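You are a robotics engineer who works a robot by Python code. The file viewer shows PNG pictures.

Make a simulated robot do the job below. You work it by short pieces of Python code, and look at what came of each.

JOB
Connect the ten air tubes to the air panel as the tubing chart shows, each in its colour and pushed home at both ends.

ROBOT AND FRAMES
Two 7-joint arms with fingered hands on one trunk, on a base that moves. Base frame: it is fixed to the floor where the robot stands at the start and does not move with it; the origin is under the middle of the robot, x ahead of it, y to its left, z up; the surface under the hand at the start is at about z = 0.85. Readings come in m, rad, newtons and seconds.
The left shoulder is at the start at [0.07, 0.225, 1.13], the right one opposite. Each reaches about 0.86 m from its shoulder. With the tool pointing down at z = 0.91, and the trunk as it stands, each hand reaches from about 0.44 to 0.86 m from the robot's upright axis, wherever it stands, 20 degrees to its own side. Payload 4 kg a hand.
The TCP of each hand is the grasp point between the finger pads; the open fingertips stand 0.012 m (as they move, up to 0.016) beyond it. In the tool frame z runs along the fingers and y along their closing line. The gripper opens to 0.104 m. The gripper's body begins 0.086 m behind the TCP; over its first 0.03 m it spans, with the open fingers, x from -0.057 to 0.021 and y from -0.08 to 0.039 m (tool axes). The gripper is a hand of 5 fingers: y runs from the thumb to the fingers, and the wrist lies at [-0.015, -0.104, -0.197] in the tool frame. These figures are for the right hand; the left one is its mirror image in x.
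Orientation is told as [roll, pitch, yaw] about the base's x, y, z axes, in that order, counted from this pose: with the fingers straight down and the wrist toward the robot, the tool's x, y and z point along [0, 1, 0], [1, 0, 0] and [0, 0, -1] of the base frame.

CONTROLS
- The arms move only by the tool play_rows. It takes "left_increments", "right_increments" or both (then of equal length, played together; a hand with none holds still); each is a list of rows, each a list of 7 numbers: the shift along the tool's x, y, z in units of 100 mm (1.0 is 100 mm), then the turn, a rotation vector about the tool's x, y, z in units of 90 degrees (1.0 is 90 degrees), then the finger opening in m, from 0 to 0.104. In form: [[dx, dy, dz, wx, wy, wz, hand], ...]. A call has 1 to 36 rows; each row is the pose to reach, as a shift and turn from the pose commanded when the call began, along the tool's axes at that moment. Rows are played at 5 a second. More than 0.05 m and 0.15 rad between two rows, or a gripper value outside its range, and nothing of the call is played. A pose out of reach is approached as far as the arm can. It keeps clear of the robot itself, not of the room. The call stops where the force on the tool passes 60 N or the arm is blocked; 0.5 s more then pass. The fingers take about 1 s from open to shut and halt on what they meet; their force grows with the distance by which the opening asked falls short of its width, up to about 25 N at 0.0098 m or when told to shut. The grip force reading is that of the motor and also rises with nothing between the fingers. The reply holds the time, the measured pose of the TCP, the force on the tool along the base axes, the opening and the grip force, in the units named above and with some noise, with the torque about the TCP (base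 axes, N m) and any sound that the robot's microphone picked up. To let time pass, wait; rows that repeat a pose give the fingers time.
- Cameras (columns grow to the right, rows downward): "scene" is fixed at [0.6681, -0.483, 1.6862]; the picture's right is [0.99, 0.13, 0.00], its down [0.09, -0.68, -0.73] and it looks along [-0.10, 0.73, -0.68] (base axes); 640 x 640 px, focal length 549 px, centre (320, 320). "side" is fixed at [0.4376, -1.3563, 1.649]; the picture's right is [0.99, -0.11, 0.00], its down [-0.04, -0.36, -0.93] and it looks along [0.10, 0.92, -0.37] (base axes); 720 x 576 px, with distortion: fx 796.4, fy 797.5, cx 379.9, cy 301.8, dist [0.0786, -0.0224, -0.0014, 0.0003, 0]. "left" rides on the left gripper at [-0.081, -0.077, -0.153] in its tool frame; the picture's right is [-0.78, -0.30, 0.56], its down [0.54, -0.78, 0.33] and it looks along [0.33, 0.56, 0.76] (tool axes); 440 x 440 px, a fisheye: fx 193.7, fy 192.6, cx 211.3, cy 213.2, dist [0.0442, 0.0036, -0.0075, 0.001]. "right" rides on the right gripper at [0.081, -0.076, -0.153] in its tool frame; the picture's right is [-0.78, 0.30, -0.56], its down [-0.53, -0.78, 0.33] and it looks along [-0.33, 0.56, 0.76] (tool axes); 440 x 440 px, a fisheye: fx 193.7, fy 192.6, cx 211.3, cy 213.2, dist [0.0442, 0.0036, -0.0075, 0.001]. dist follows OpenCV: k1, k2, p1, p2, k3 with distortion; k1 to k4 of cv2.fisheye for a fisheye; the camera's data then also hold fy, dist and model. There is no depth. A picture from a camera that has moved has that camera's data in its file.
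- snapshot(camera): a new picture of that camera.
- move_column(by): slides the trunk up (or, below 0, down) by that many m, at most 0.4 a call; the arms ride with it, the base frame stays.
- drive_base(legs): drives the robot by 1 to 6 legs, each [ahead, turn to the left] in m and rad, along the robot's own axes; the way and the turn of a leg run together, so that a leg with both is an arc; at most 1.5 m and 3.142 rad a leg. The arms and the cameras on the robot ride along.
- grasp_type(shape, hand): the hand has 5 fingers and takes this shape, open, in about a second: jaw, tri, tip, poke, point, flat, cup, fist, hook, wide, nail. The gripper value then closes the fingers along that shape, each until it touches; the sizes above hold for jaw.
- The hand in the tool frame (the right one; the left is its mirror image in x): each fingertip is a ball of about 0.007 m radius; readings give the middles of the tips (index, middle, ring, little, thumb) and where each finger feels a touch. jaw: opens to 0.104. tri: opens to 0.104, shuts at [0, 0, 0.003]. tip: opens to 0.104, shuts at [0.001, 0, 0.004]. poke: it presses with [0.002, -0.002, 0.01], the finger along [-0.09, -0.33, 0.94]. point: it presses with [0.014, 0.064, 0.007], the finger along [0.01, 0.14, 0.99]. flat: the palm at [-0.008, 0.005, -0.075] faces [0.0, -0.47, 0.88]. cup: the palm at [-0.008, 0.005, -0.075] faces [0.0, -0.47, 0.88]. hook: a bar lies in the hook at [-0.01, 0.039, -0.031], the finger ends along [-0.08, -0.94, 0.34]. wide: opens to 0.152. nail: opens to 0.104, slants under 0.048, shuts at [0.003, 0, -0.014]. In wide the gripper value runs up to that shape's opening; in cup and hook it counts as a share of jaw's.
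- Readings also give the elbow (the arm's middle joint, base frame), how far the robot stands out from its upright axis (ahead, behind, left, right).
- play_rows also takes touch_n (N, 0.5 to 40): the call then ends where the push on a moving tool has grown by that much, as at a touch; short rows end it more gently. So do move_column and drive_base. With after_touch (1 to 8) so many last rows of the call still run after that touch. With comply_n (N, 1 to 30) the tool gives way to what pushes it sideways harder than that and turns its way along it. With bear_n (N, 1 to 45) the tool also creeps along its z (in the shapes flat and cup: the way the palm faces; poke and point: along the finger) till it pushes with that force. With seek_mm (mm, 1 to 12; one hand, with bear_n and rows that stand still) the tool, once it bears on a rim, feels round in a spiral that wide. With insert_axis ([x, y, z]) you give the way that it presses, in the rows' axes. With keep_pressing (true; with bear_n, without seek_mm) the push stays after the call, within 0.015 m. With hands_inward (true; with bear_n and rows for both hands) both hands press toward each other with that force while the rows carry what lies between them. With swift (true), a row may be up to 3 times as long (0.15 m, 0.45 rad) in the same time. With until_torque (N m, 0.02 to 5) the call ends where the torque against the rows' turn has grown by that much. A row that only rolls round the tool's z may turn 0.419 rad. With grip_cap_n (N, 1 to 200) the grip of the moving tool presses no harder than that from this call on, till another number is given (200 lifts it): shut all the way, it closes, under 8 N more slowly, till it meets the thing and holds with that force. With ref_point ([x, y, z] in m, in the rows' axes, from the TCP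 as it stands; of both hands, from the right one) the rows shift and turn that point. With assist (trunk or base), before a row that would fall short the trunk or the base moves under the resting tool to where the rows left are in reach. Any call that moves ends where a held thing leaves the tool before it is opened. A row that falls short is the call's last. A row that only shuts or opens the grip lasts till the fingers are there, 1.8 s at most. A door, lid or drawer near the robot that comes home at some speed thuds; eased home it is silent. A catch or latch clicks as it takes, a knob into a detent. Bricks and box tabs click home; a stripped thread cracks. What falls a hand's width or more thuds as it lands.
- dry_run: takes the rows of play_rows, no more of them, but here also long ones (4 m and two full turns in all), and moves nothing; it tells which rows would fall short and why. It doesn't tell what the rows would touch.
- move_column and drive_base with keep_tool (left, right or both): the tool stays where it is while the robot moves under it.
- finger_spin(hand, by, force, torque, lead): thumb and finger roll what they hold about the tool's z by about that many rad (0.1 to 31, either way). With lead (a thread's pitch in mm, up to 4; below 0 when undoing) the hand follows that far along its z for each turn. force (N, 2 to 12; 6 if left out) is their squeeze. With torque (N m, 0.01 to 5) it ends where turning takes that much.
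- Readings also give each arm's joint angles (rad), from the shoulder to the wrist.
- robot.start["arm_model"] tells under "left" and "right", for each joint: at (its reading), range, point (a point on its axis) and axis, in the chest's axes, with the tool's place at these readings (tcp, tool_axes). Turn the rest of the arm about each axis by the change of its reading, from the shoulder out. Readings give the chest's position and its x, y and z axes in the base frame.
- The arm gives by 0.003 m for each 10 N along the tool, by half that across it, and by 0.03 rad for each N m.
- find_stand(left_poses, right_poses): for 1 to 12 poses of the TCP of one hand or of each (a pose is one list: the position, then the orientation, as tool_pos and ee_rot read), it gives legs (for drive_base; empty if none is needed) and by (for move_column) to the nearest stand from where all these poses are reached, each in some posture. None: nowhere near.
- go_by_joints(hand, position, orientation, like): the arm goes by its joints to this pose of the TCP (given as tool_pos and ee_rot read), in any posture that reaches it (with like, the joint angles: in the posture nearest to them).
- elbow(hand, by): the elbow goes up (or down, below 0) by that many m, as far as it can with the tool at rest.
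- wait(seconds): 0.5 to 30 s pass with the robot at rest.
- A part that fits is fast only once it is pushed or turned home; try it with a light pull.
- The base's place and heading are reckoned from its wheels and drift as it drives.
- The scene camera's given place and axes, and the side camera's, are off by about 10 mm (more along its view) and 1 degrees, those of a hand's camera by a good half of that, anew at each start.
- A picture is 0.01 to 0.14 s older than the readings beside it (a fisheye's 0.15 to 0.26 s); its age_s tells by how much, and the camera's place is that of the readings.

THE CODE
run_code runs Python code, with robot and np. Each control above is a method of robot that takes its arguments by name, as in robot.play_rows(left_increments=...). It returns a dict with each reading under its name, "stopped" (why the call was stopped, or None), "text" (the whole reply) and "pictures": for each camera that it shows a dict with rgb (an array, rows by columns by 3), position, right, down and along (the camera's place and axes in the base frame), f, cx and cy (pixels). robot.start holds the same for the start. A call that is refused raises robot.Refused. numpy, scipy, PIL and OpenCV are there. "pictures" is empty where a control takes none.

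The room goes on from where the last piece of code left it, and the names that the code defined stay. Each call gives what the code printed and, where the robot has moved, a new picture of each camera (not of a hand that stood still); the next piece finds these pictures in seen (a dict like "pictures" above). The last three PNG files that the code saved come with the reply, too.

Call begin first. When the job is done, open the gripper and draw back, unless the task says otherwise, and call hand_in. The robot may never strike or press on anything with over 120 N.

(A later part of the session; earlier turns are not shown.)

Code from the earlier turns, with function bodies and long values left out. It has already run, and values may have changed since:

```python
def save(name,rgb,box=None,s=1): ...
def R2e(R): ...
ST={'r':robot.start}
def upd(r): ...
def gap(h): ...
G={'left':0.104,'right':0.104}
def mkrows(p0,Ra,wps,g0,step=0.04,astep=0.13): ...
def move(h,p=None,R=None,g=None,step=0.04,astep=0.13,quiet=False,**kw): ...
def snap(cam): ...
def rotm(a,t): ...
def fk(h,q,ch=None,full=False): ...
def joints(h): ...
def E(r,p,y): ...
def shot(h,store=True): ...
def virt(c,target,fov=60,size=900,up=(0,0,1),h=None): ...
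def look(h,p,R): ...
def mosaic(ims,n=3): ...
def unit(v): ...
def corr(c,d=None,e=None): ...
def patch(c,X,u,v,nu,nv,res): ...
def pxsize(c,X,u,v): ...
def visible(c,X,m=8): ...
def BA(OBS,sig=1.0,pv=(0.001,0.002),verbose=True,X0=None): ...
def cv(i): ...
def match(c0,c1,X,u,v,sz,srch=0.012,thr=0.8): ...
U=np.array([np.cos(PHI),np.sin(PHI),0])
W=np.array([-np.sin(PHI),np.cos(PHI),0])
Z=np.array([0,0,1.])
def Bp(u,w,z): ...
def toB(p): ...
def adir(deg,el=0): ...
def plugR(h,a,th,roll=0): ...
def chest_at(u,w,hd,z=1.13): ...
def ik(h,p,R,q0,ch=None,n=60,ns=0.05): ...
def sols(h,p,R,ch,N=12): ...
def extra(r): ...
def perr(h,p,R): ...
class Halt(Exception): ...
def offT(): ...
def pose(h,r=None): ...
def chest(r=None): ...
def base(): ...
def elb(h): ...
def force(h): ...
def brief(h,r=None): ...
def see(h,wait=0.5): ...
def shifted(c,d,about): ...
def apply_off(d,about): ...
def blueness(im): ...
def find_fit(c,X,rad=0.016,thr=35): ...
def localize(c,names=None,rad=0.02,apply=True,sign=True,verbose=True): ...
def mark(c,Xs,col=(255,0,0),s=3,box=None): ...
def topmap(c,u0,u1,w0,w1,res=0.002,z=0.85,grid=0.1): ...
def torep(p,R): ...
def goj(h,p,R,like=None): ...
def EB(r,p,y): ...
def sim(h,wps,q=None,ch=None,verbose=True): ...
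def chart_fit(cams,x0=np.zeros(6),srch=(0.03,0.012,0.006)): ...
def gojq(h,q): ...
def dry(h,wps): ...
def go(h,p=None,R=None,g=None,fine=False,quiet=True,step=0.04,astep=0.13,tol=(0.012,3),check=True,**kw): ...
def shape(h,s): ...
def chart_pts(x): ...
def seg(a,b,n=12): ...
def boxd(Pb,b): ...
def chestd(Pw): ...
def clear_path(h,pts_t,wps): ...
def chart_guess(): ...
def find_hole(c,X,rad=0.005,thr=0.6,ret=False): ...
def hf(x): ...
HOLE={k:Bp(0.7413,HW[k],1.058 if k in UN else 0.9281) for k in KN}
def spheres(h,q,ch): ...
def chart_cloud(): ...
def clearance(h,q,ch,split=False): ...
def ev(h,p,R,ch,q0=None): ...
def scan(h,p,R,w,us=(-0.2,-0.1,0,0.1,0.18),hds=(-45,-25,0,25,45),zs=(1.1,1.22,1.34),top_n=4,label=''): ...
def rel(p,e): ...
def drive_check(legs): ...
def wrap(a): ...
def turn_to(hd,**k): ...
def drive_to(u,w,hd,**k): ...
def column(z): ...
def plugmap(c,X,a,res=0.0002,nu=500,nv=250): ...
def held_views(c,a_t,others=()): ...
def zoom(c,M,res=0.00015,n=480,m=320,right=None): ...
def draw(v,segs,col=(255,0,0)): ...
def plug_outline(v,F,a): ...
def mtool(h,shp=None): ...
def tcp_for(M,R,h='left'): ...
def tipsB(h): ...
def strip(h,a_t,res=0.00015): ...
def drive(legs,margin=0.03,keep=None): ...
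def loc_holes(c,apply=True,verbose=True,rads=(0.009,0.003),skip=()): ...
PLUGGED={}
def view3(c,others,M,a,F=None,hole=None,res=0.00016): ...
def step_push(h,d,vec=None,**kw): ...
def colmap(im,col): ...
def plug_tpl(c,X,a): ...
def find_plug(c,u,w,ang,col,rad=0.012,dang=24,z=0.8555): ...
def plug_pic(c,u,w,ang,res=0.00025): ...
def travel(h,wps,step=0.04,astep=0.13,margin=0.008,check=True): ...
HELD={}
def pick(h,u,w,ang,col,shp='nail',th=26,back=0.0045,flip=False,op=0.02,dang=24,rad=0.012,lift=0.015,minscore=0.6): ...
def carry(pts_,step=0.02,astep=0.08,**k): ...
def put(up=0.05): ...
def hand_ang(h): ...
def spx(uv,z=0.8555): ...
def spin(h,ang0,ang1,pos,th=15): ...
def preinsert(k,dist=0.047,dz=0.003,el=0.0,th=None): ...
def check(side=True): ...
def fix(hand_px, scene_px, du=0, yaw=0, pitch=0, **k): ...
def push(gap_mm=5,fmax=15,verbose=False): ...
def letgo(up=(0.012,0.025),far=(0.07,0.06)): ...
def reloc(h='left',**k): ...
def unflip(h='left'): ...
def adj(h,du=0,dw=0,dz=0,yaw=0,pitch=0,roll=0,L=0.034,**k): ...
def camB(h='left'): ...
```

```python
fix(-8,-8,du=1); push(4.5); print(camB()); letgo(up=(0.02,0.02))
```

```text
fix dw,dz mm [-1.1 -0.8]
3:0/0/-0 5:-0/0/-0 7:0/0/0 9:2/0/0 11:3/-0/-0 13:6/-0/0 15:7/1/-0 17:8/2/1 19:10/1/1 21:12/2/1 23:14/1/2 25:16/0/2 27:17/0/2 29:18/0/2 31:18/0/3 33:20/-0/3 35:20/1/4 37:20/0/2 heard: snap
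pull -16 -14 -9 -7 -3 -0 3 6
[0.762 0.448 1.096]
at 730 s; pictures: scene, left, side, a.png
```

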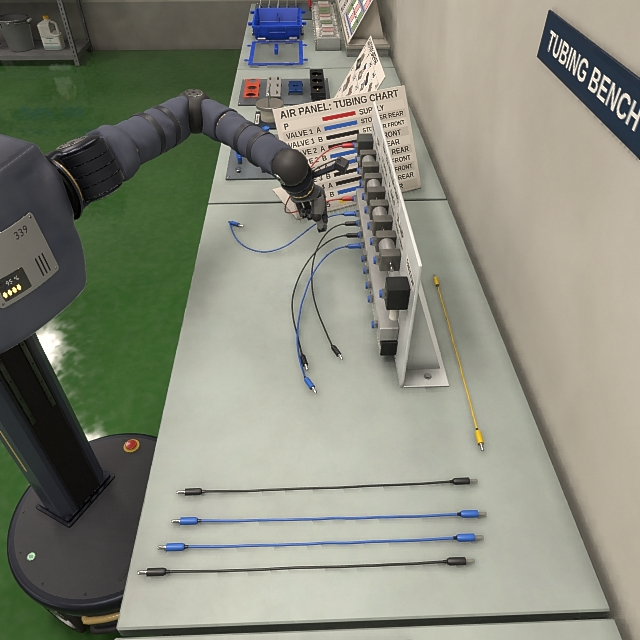

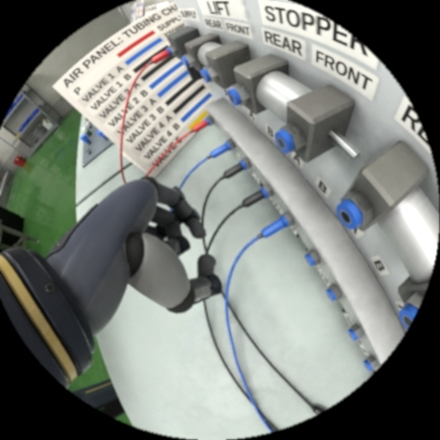

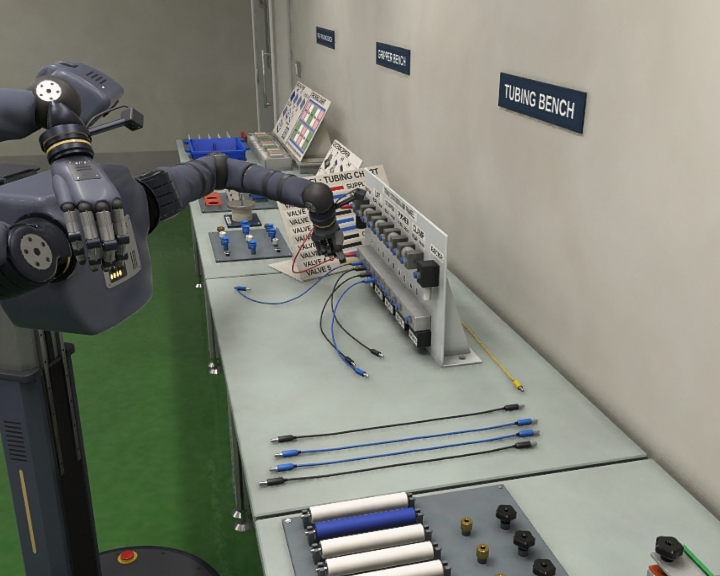

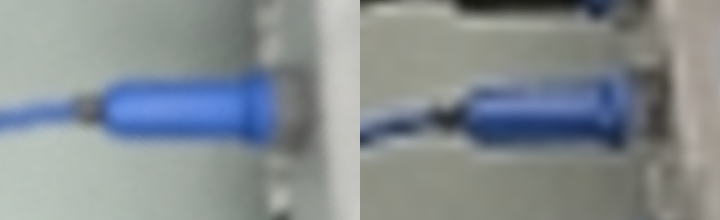

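```python
def push(gap_mm=5,fmax=15):
    h=HELD['h']; k=HELD['k']; log=[]; snapped=0; d=0
    for i in range(28):
        st=0.002 if (d>=gap_mm-1.5 or gap_mm-d<2.5) else min(0.003,(gap_mm-d)*1e-3)
        r=step_push(h,st,grip_cap_n=10 if d<gap_mm+7 else 25); d+=st*1e3; F=force(h)
        ex=[l for l in extra(r) if '_touch' not in l]; log.append('%d:%.0f/%.0f/%.0f%s'%(d,-F[0],F[1],F[2],' '+' '.join(ex) if ex else ''))
        if snapped: snapped+=1
        elif 'snap' in r['text']: snapped=1
        if r['stopped']: print(*log); raise Halt(r['stopped'])
        if (d<=gap_mm+5 and -F[0]>3.8) or (d<=gap_mm+7 and -F[0]>5.5): print(*log); check(); raise Halt('blocked at the mouth')
        if np.hypot(F[1],F[2])>9: print(*log); check(); raise Halt('side force')
        if snapped>1 and -F[0]>fmax: break
        if -F[0]>25: break
    print(*log)
    if not snapped: check(); raise Halt('no snap')
    log=[]
    for i in range(16):
        r=step_push(h,-0.002 if force(h)[0]<-2 else -0.001); F=force(h); log.append('%.0f%s'%(F[0],' '.join(l for l in extra(r) if '_touch' not in l)))
        if F[0]>3.0: break
    print('pull',*log)
    if F[0]<=3: raise Halt('no pull resistance')
    step_push(h,0.0015); PLUGGED[k]=HELD['col']
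def preinsert(k,dist=0.047,dz=0.003,el=0.0,yaw=0,roll=0):
    h=HELD['h']; R=plugR(h,adir(yaw,el),HELD['th'],roll); Mi=HOLE[k]-U*dist+Z*dz
    travel(h,[(tcp_for(Mi-U*0.045+Z*0.012,R,h),R)],step=0.02,astep=0.08)
    c=see(h); c2=loc_holes(c)
    travel(h,[(tcp_for(Mi,R,h),R)],step=0.012); go(h,tcp_for(Mi,R,h),R,fine=True)
    HELD['k']=k; check(); print('cam',camB(h))
travel('left',[(Bp(0.60,0.33,1.0),plugR('left',U,20))]); go('left',g=0.02)
drive([(-0.08,0)],keep='left'); reloc(sign=False)
sS=see('scene'); o=find_plug(sS,*spx((311,387)),-65,'blue',0.012,36); print(o)
spin('left',0,o[2],Bp(o[0]-0.02,o[1]+0.04,0.94),th=18)
pick('left',*o[:3],'blue',th=18)
```

```text
base [ -0.034   0.245 -29.258] 
localize n 13 inl 12 med px 0.38 shift mm [-1.4  2.4 -1. ] deg -0.04
(0.6102374449100073, 0.1367285782091787, -62.0, 0.9773556590080261)
plug at [0.6093 0.1376] -62.0 score 0.98
tips z [0.8576 0.8589] ['left_touch: [-, -, -, -, [0.0023, -0.0198, -0.0074]]']
gap 0.0069 0.0068 gf 2.8
at 749 s; pictures: scene, right, left, side, pk.png
```

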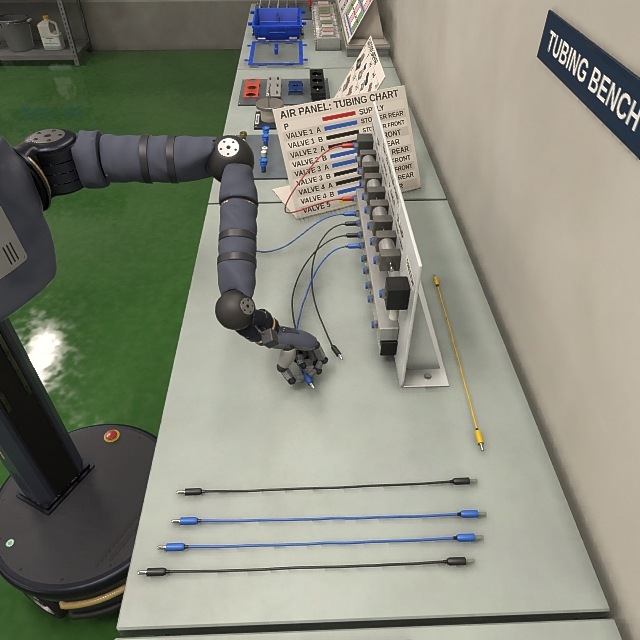

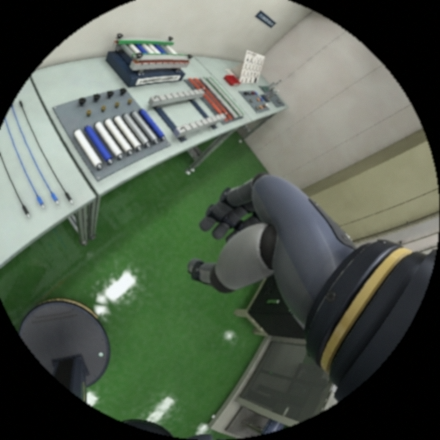

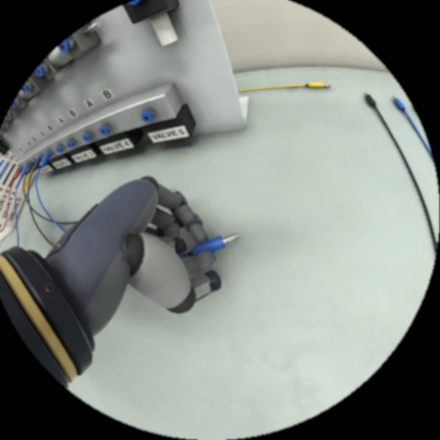

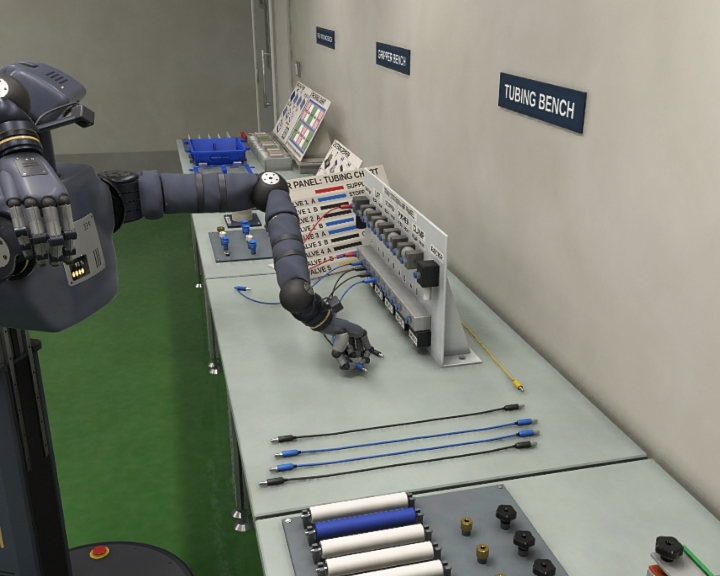

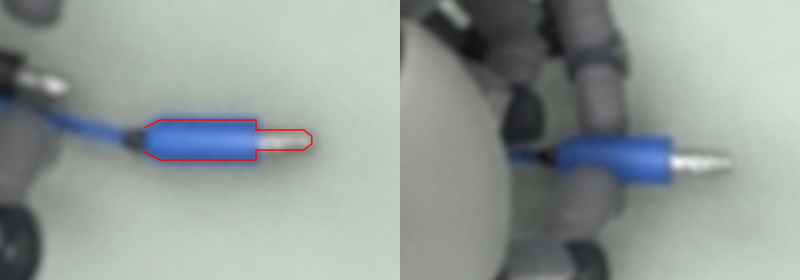

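```python
carry([(0.60,0.20,0.95,-45),(0.60,0.35,1.06,-15),(0.61,0.55,1.10,0),(0.63,0.67,1.09,0)])
preinsert('LR',dz=0.002,el=-2)
```

```text
loc_holes: only 0
l B [0.6953 0.7018 1.0464] F [-0.1  0.1 -0.2] gap 0.0059 gf 2.6 elb [0.33 0.68 1.22] q [ 1.9  1.5 -1.9  1.3 -2.3  1.6 -1.2] left_touch: [[-0.0025, 0.0033, -0.0125], -, -, -, [-0.0011, -0.0063, -0.014]]
down(w,z) per view [[-0.89, -0.45], [-0.45, -0.89], [-0.27, -0.96]]
cam [0.731 0.626 1.216]
at 762 s; pictures: scene, left, side, a.png
```

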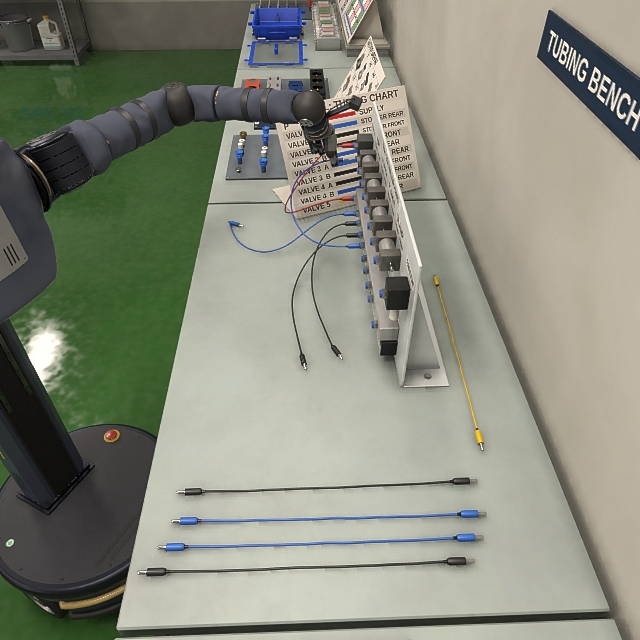

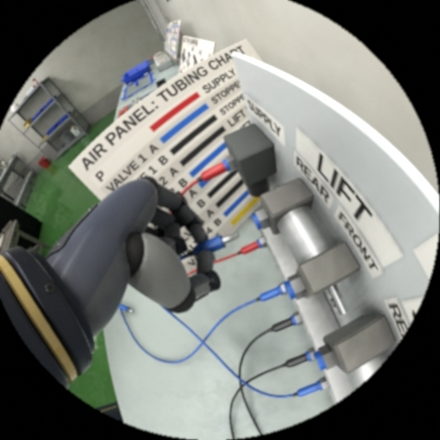

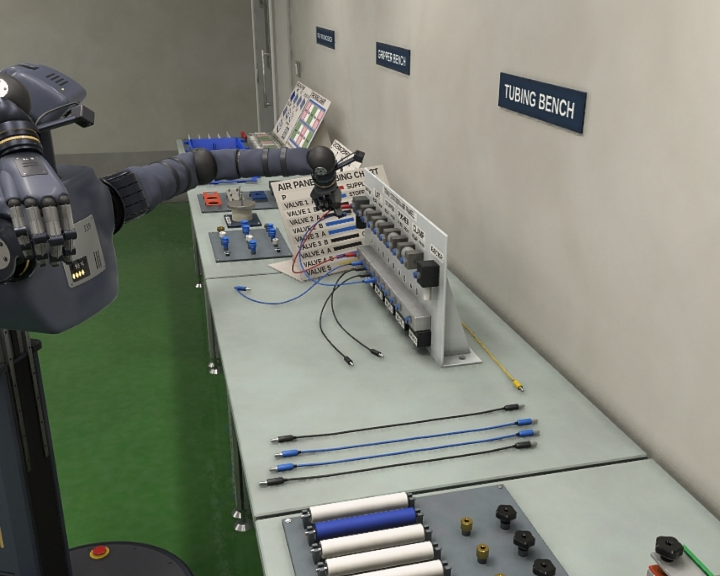

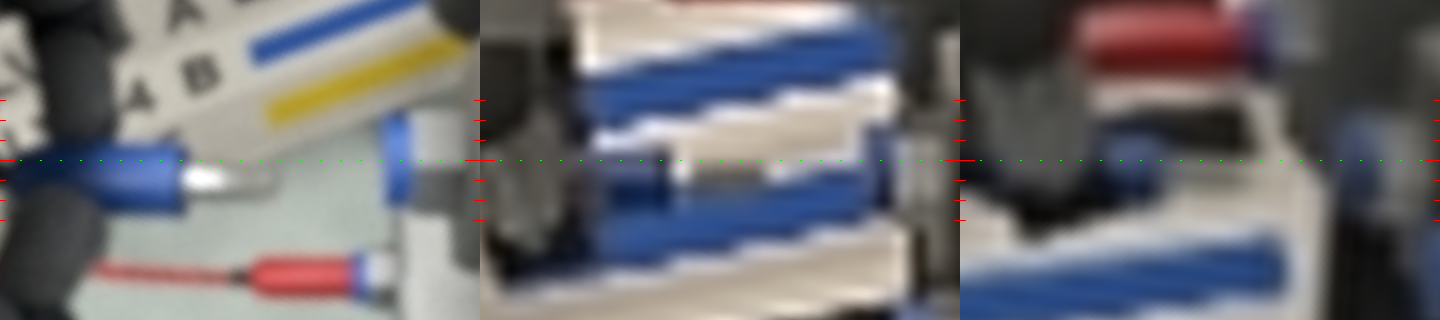

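```python
fix(25,12,du=11,yaw=2,pitch=-1); check()
```

```text
fix dw,dz mm [ 4.5 -0.1]
l B [0.7076 0.7048 1.048 ] F [-0.  -0.1  0.2] gap 0.0059 gf 2.8 elb [0.34 0.67 1.22] q [ 1.9  1.5 -1.9  1.2 -2.2  1.6 -1.2] left_touch: [[-0.0023, 0.0043, -0.0128], -, -, -, [-0.0026, -0.0069, -0.0132]]
down(w,z) per view [[-0.9, -0.43], [-0.45, -0.89], [-0.27, -0.96]]
at 764 s; pictures: scene, left, side, a.png
```

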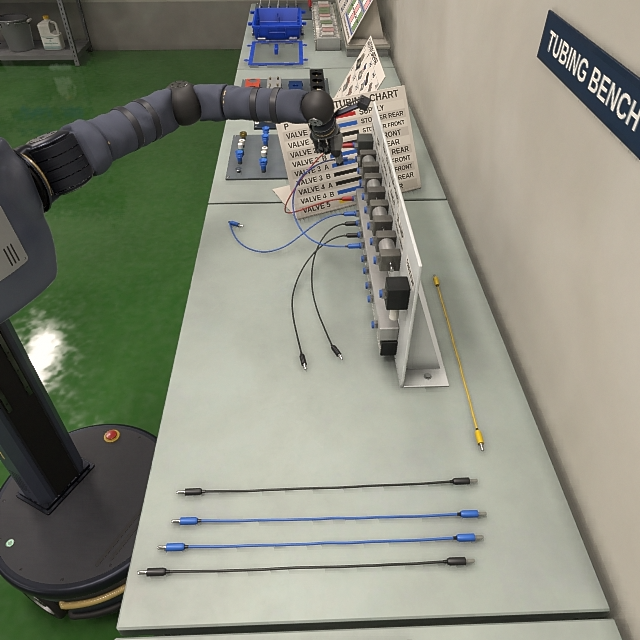

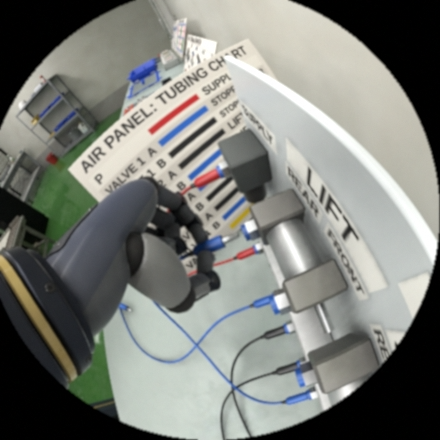

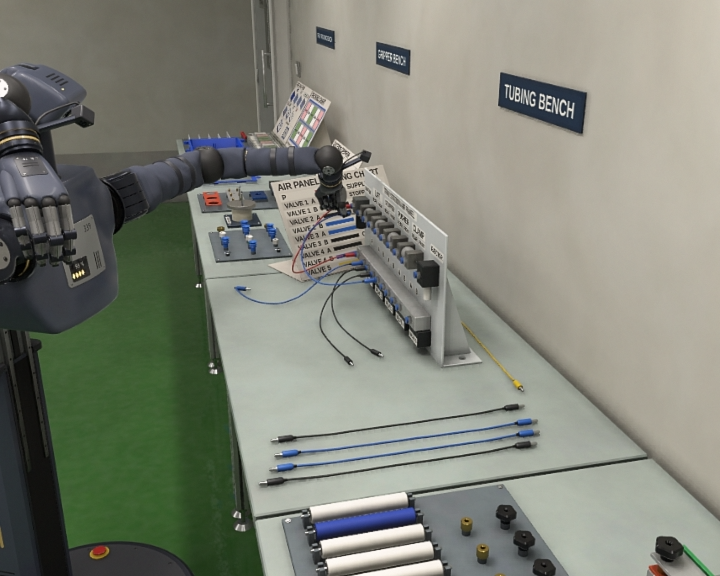

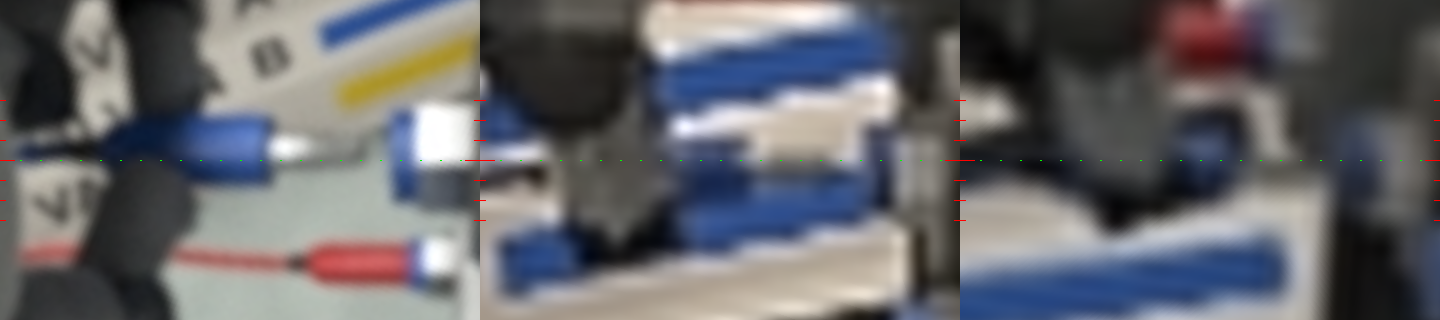

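```python
fix(-4,-1); push(4); letgo(far=(0.07,0.09))
```

```text
fix dw,dz mm [-0.8  0.2]
3:0/0/-0 5:0/0/0 7:-0/-0/-0 9:2/-0/-0 11:3/0/0 13:4/-1/0 15:3/-1/-0 17:5/-1/-0 19:6/-1/-1 21:8/-2/-1 23:10/-1/-0 25:12/-3/-1 27:10/-2/0 heard: snap 29:13/-2/-0 31:16/-3/-2
pull -13 -9 -6 -4 -0 1 4
at 786 s; pictures: scene, left, side, a.png
```

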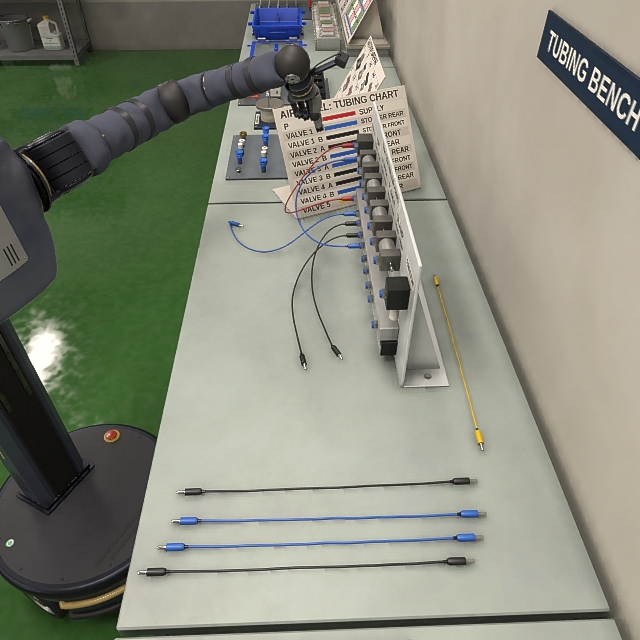

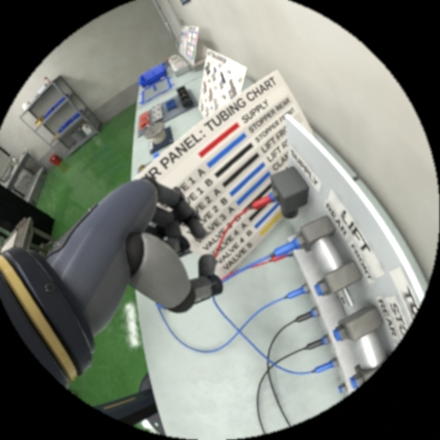

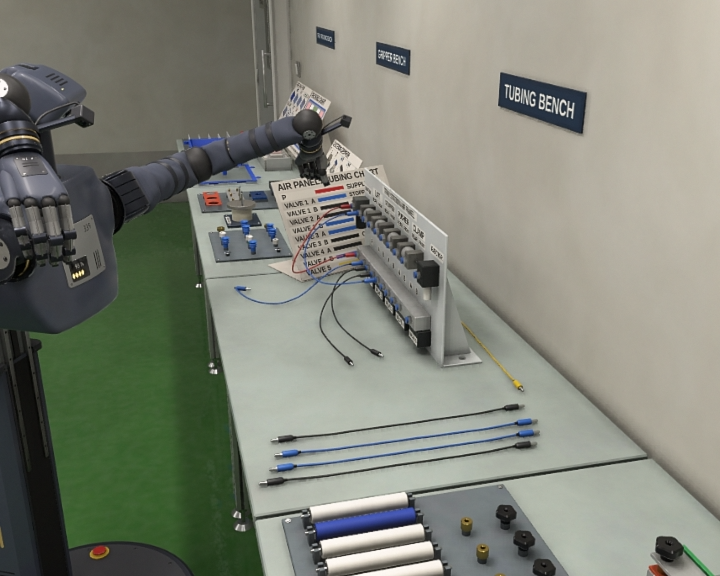

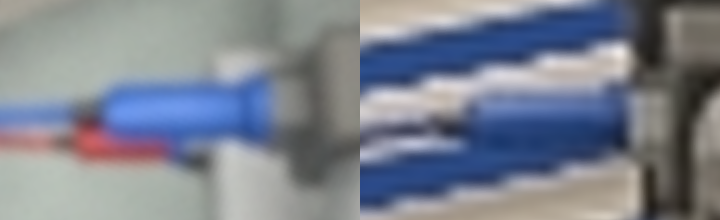

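```python
travel('left',[(Bp(0.60,0.40,1.12),plugR('left',U,18)),(Bp(0.58,0.28,1.0),plugR('left',U,18))]); go('left',g=0.02)
sS=see('scene'); o=find_plug(sS,*spx((303,360)),-80,'black',0.012,36); print(o)
spin('left',0,o[2],Bp(o[0]-0.01,o[1]+0.04,0.94),th=18)
pick('left',*o[:3],'black',th=18)
carry([(0.57,0.26,0.95,-55),(0.56,0.38,1.05,-20)])
save('b.png',np.hstack([see('scene')['rgb'][140:400,220:420],see('side')['rgb'][140:400,240:440]]),s=3)
carry([(0.60,0.52,1.11,0),(0.63,0.61,1.10,0)])
preinsert('LF',dz=0.002,el=-2)
```

```text
(0.5994157099724566, 0.20204569093700242, -82.0, 0.8465532064437866)
plug at [0.5969 0.2053] -80.0 score 0.91
tips z [0.8566 0.8569] ['left_touch: [[0.0034, 0.0212, -0.0081], -, -, -, [0.0026, -0.0205, -0.0062]]']
gap 0.0087 0.0068 gf 3.0
loc_holes: only 0
l B [0.6963 0.638  1.0455] F [ 0.2  0.1 -0.5] gap 0.0068 gf 2.6 elb [0.35 0.66 1.23] q [ 2.1  1.4 -2.2  1.4 -2.2  1.6 -1. ] left_touch: [[-0.0034, 0.0042, -0.0133], -, -, -, [-0.002, -0.0061, -0.013]]
down(w,z) per view [[-0.9, -0.44], [-0.46, -0.89], [-0.28, -0.96]]
cam [0.733 0.563 1.216]
at 816 s; pictures: scene, left, side, pk.png, b.png, a.png
```

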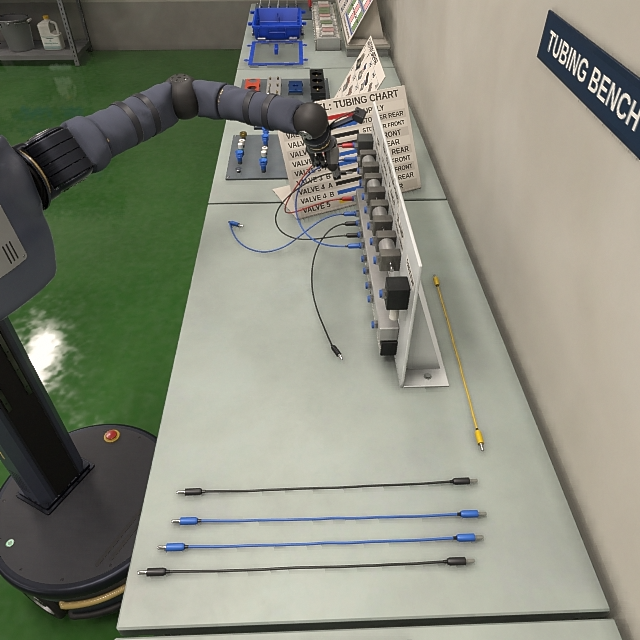

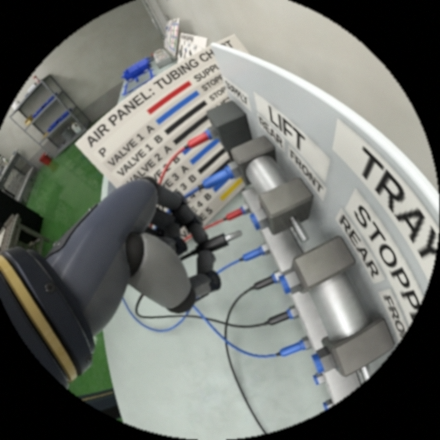

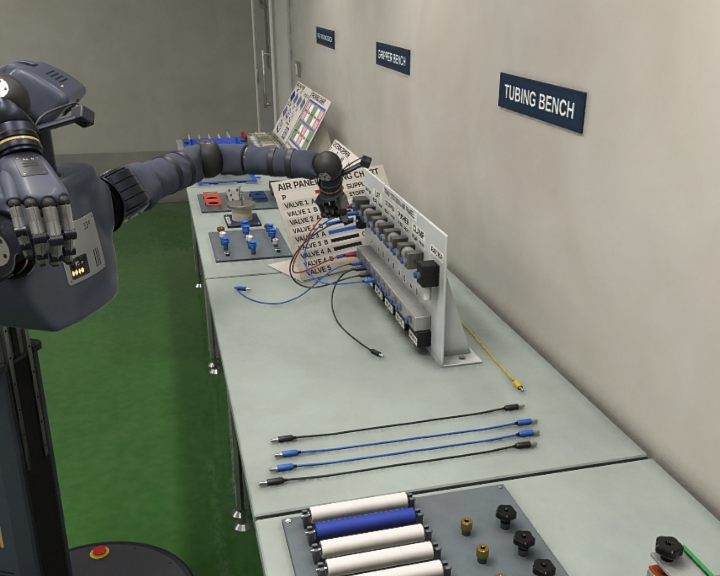

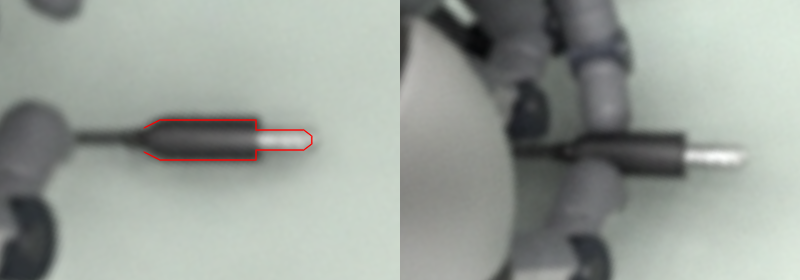

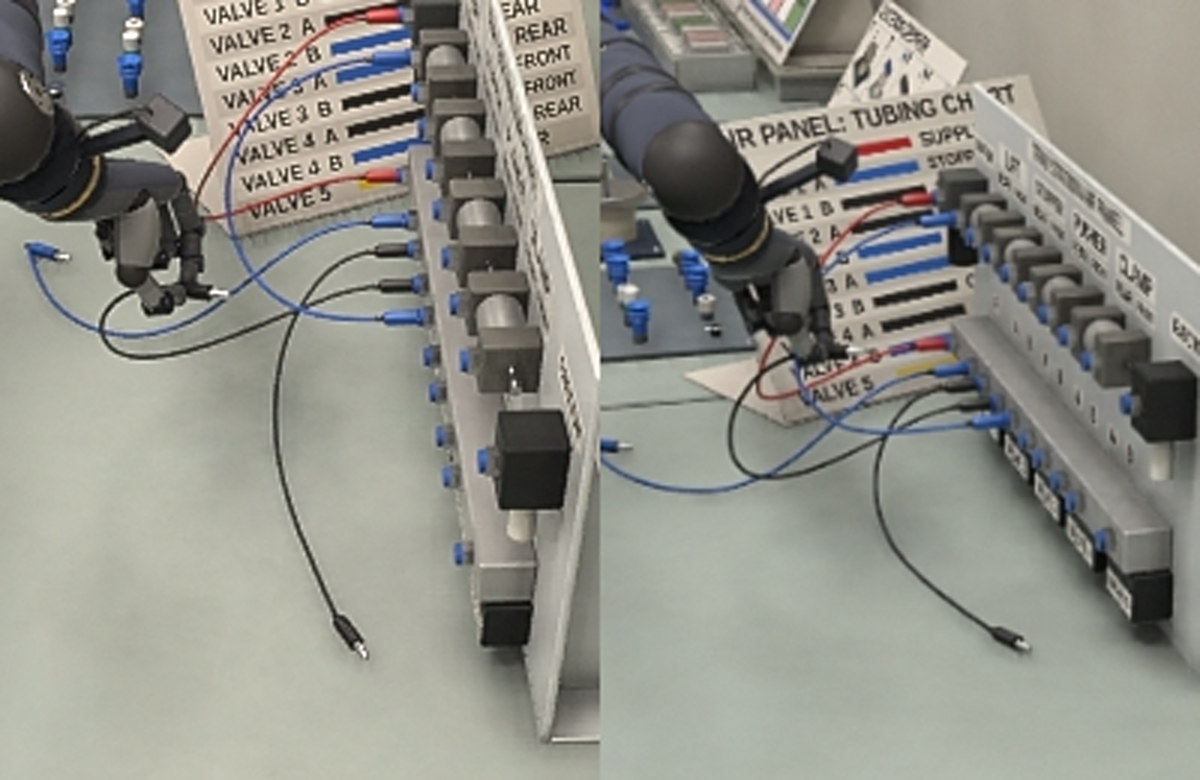

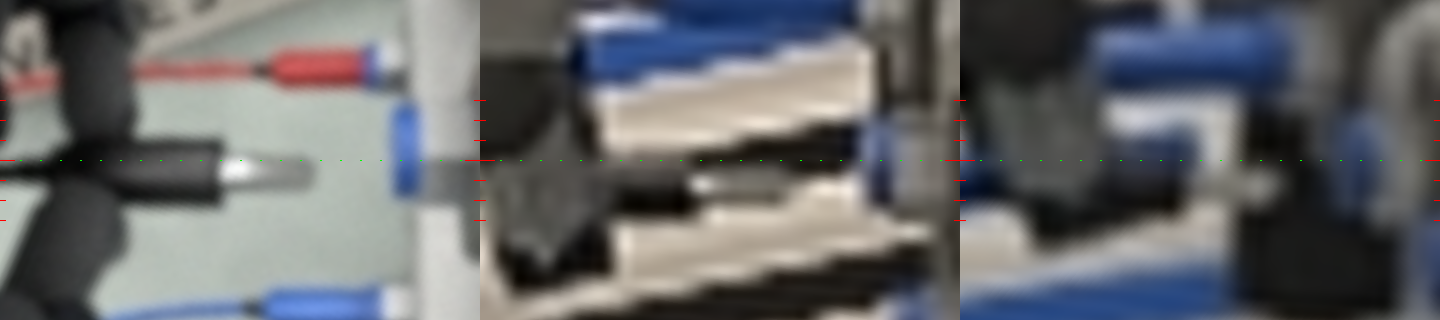

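```python
fix(23,23,du=8,yaw=1); check()
```

```text
fix dw,dz mm [2.8 2.7]
l B [0.7045 0.6409 1.047 ] F [ 0.3  0.3 -0. ] gap 0.0068 gf 2.4 elb [0.35 0.66 1.24] q [ 2.1  1.4 -2.2  1.4 -2.2  1.6 -1. ] left_touch: [[-0.0029, 0.0043, -0.0131], -, -, -, [-0.0015, -0.0078, -0.0125]]
down(w,z) per view [[-0.91, -0.42], [-0.46, -0.89], [-0.28, -0.96]]
at 817 s; pictures: scene, left, side, a.png
```

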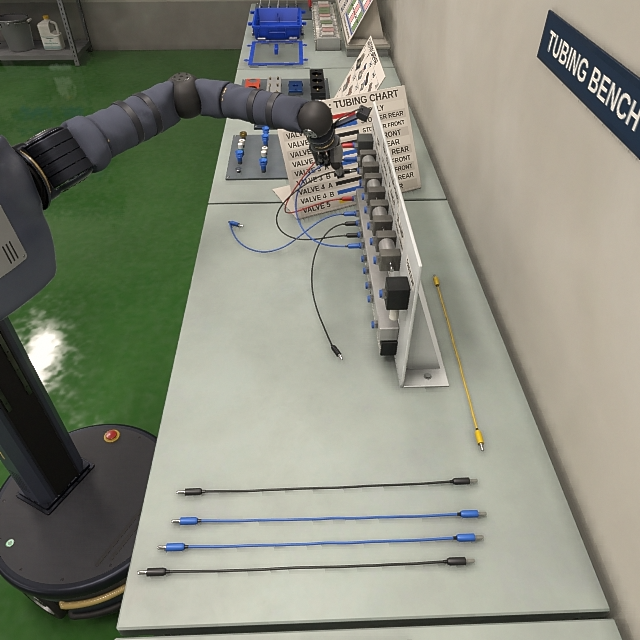

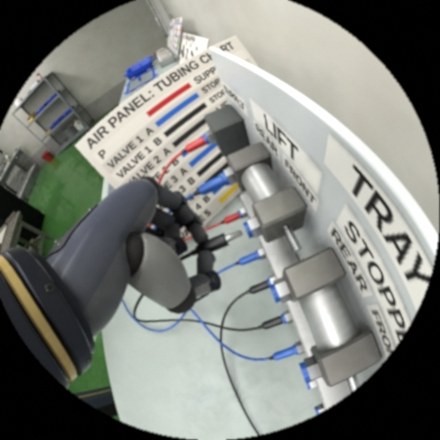

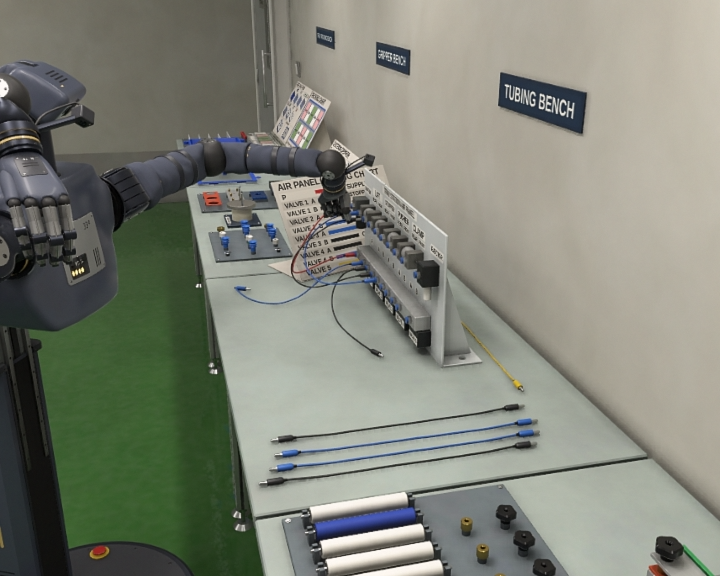

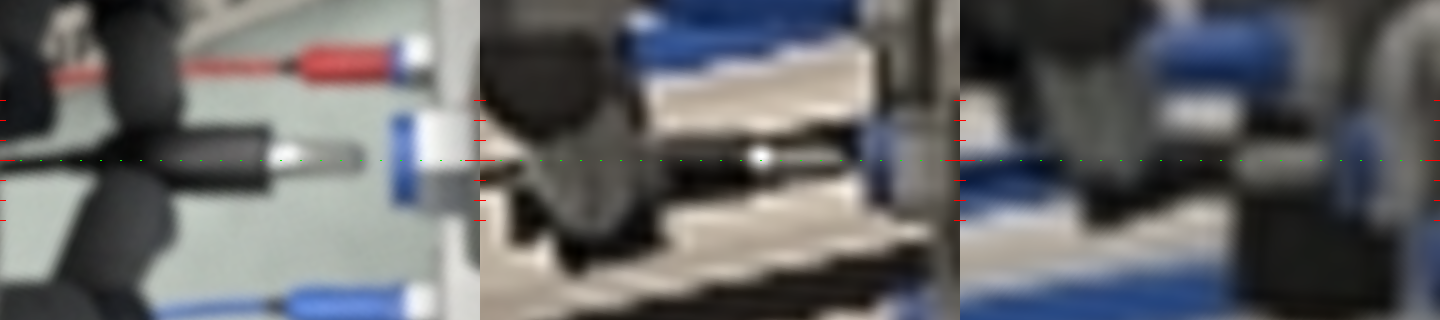

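```python
push(4.5); letgo(far=(0.07,0.09))
sS=see('scene'); o=find_plug(sS,*spx((234,224)),-45,'blue',0.012,42); print(o)
save('b.png',topmap(sS,0.3,0.76,0.45,0.85,0.0007))
```

```text
3:-0/-0/0 5:-0/0/0 7:1/-0/-0 9:3/-0/-0 11:4/1/-0 13:3/1/0 15:5/1/1 17:7/-1/-0 19:9/1/-0 21:9/0/0 23:12/0/-0 25:9/0/1 heard: snap 27:11/-0/1 29:14/-2/-0 31:17/-1/-0
pull -15 -8 -4 1 2 3 4
(0.4118559909703012, 0.728114228030331, -27.0, 0.9334344863891602)
at 839 s; pictures: scene, left, side, a.png, b.png
```

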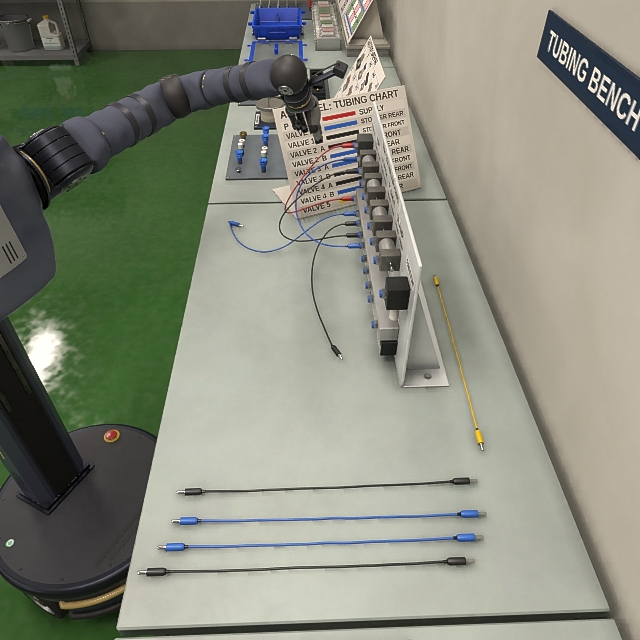

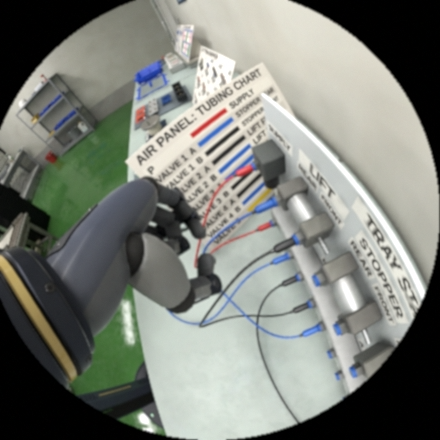

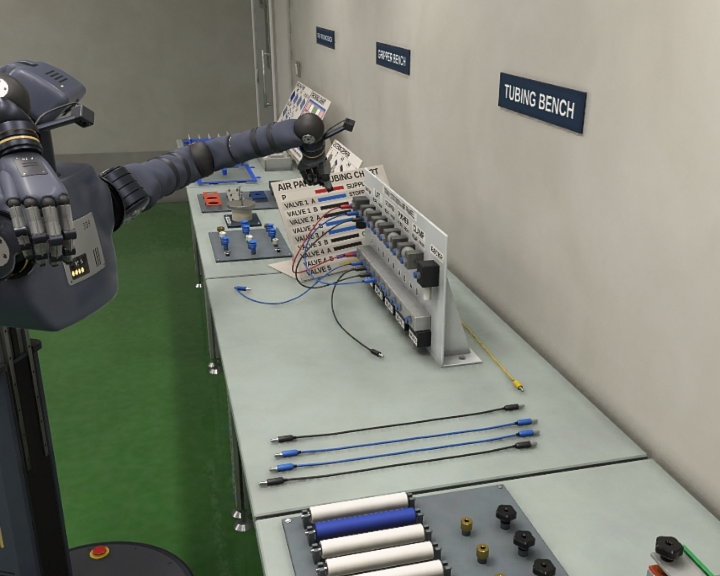

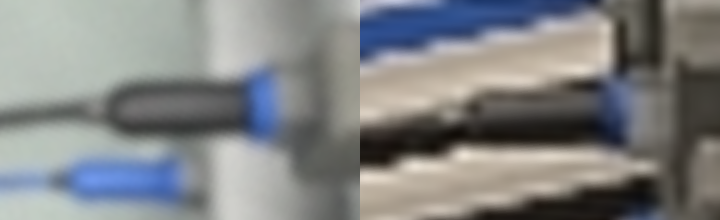

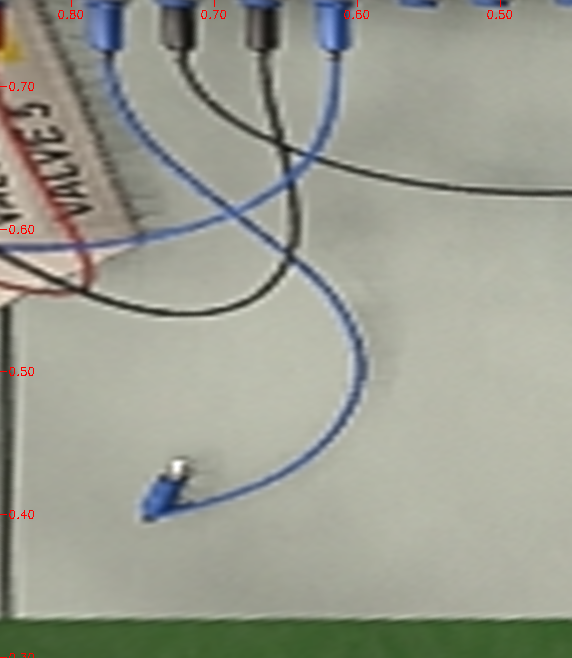

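```python
import inspect
def pick(h,u,w,ang,col,shp='nail',th=26,back=0.0045,flip=False,op=0.02,dang=24,rad=0.012,lift=0.015,minscore=0.6,cap=None):
    cap=cap or (6 if shp=='nail' else 3)
    ah=ang+(180 if flip else 0); a=adir(ah); R=plugR(h,a,th); X=Bp(u,w,0.8555)
    if ST['r'][h+'_shape']!=shp:
        assert pose(h)[0][2]>0.895; shape(h,shp)
    if abs(gap(h)-op)>0.003: go(h,g=op)
    G[h]=op
    travel(h,[(tcp_for(X+Z*0.045-a*0.035,R,h),R)])
    c=see(h); u,w,ang,sc=find_plug(c,u,w,ang,col,rad,dang); pic=plug_pic(c,u,w,ang)
    print('plug at',np.round([u,w],4),ang,'score %.2f'%sc); HELD['pic']=[pic]
    if sc<minscore: save('pk.png',pic); raise Halt('plug not found')
    ah=ang+(180 if flip else 0); a=adir(ah); R=plugR(h,a,th); X=Bp(u,w,0.8555)-adir(ang)*back
    go(h,tcp_for(X+Z*0.03,R,h),R); go(h,tcp_for(X+Z*0.015,R,h),R,fine=True)
    for i in range(3):
        r=upd(robot.play_rows(**{h+'_increments':mkrows(*pose(h),[(tcp_for(X-Z*0.003,R,h),R,op)],op,0.0011)},touch_n=4.5))
        if h+'_touch' in r or not r['stopped']: break
    tz=tipsB(h)[:,2]; print('tips z',tz,[l for l in extra(r) if '_touch' in l])
    if tz.mean()>(0.8603 if shp=='nail' else 0.864):
        c=see(h,0); save('pk.png',np.hstack([pic,plug_pic(c,u,w,ang)])); raise Halt('tips too high')
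    if shp=='nail': step_push(h,0.0008,-Z)
    go(h,g=0.0,grip_cap_n=cap); upd(robot.wait(seconds=0.5)); g0=gap(h)
    p,R1=pose(h); go(h,p+Z*lift,step=0.004); c=see(h,0.5 if shp=='nail' else 0)
    print('gap',g0,gap(h),'gf',ST['r'][h+'_grasp_force'])
    HELD.update(h=h,col=col,th=th,aT=R.T@adir(ang),flip=flip,ang=ang,uw=toB(X)[:2])
    M=c['tp']+c['tR']@mtool(h); HELD['pic'].append(zoom(c,M,right=adir(ang),res=0.00025,n=400,m=280)['rgb']); save('pk.png',np.hstack(HELD['pic']))
    if not 0.003<gap(h)<0.0115: raise Halt('bad grip')
def put(up=0.05):
    h=HELD['h']; p,R=pose(h); dz=tipsB(h)[:,2].mean()-(0.8605 if ST['r'][h+'_shape']=='tip' else 0.859)
    move(h,p-Z*dz,step=0.004,quiet=True); go(h,g=0.02); p,R=pose(h); M=toB(p+R@mtool(h)); go(h,p+Z*up,step=0.012); return M
travel('left',[(Bp(0.50,0.66,1.14),plugR('left',U,12)),(Bp(0.41,0.70,1.0),plugR('left',adir(-20),8))])
shape('left','tip'); go('left',g=0.018); brief('left')
pick('left',*o[:3],'blue','tip',8,back=-0.003,op=0.018,lift=0.008)
carry([(0.41,0.735,0.868,15),(0.41,0.74,0.868,60)],astep=0.12)
M=put(); sS=see('scene'); save('b.png',np.hstack([topmap(cc,0.33,0.55,0.55,0.82,0.0005) for cc in(see('left'),sS)]))
```

```text
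l B [0.6317 0.6415 1.1393] F [ 1.2 -0.2  0.1] gap 0.0156 gf 0.1 elb [0.31 0.68 1.23] q [ 2.3  1.6 -2.   1.6 -2.3  2.  -1.2] left hand out of reach, approached as far as the arm can: row 1 (row 1: joint 6 at its end (1 is at the shoulder); short by 0.017 m and 0.0 rad)
Traceback (most recent call last):
  File "code96", line 32, in <module>
    travel('left',[(Bp(0.50,0.66,1.14),plugR('left',U,12)),(Bp(0.41,0.70,1.0),plugR('left',adir(-20),8))])
    ~~~~~~^^^^^^^^^^^^^^^^^^^^^^^^^^^^^^^^^^^^^^^^^^^^^^^^^^^^^^^^^^^^^^^^^^^^^^^^^^^^^^^^^^^^^^^^^^^^^^^^
  File "code58", line 49, in travel
    if r['stopped'] or e[0]>0.015 or e[1]>3: brief(h); raise Halt('travel off by %.3f m %.1f deg %s'%(*e,r['stopped']))
                                                       ^^^^^^^^^^^^^^^^^^^^^^^^^^^^^^^^^^^^^^^^^^^^^^^^^^^^^^^^^^^^^^^^
Halt: travel off by 0.268 m 22.7 deg None
at 840 s; pictures: scene, left, side
```

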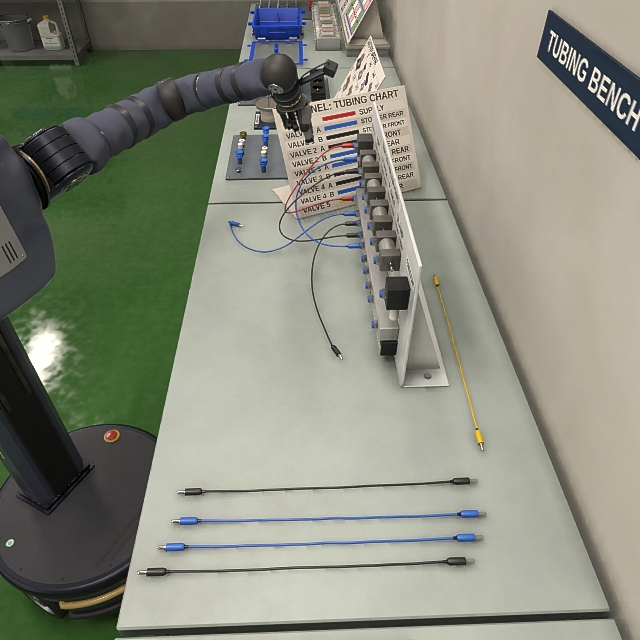

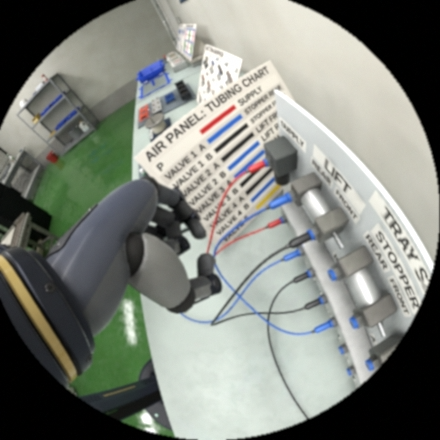

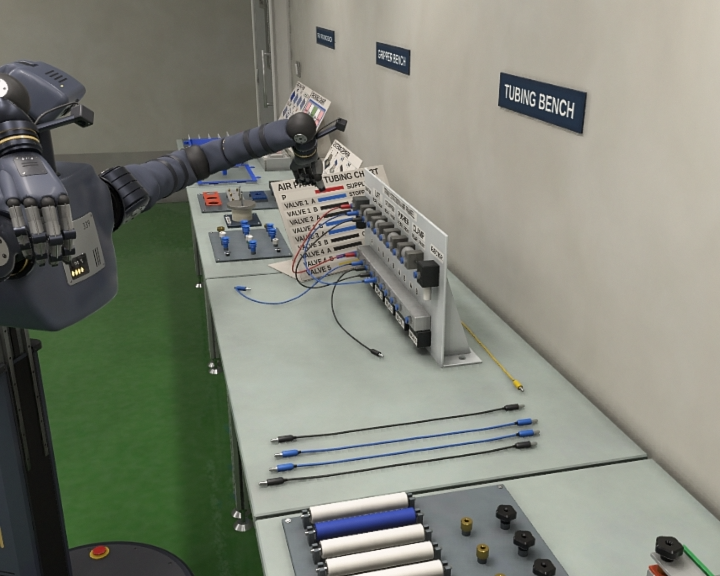

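```python
import inspect
c=see('scene'); save('a.png',c['rgb'],s=1.5)
c=see('side'); save('b.png',c['rgb'],s=1.5)
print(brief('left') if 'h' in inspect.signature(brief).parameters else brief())
```

```text
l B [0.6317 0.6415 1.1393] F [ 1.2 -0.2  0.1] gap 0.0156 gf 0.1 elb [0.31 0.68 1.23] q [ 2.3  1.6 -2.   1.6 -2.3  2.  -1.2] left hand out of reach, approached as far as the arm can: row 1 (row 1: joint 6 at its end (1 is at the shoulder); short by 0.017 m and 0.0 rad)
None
at 840 s; pictures: a.png, b.png
```

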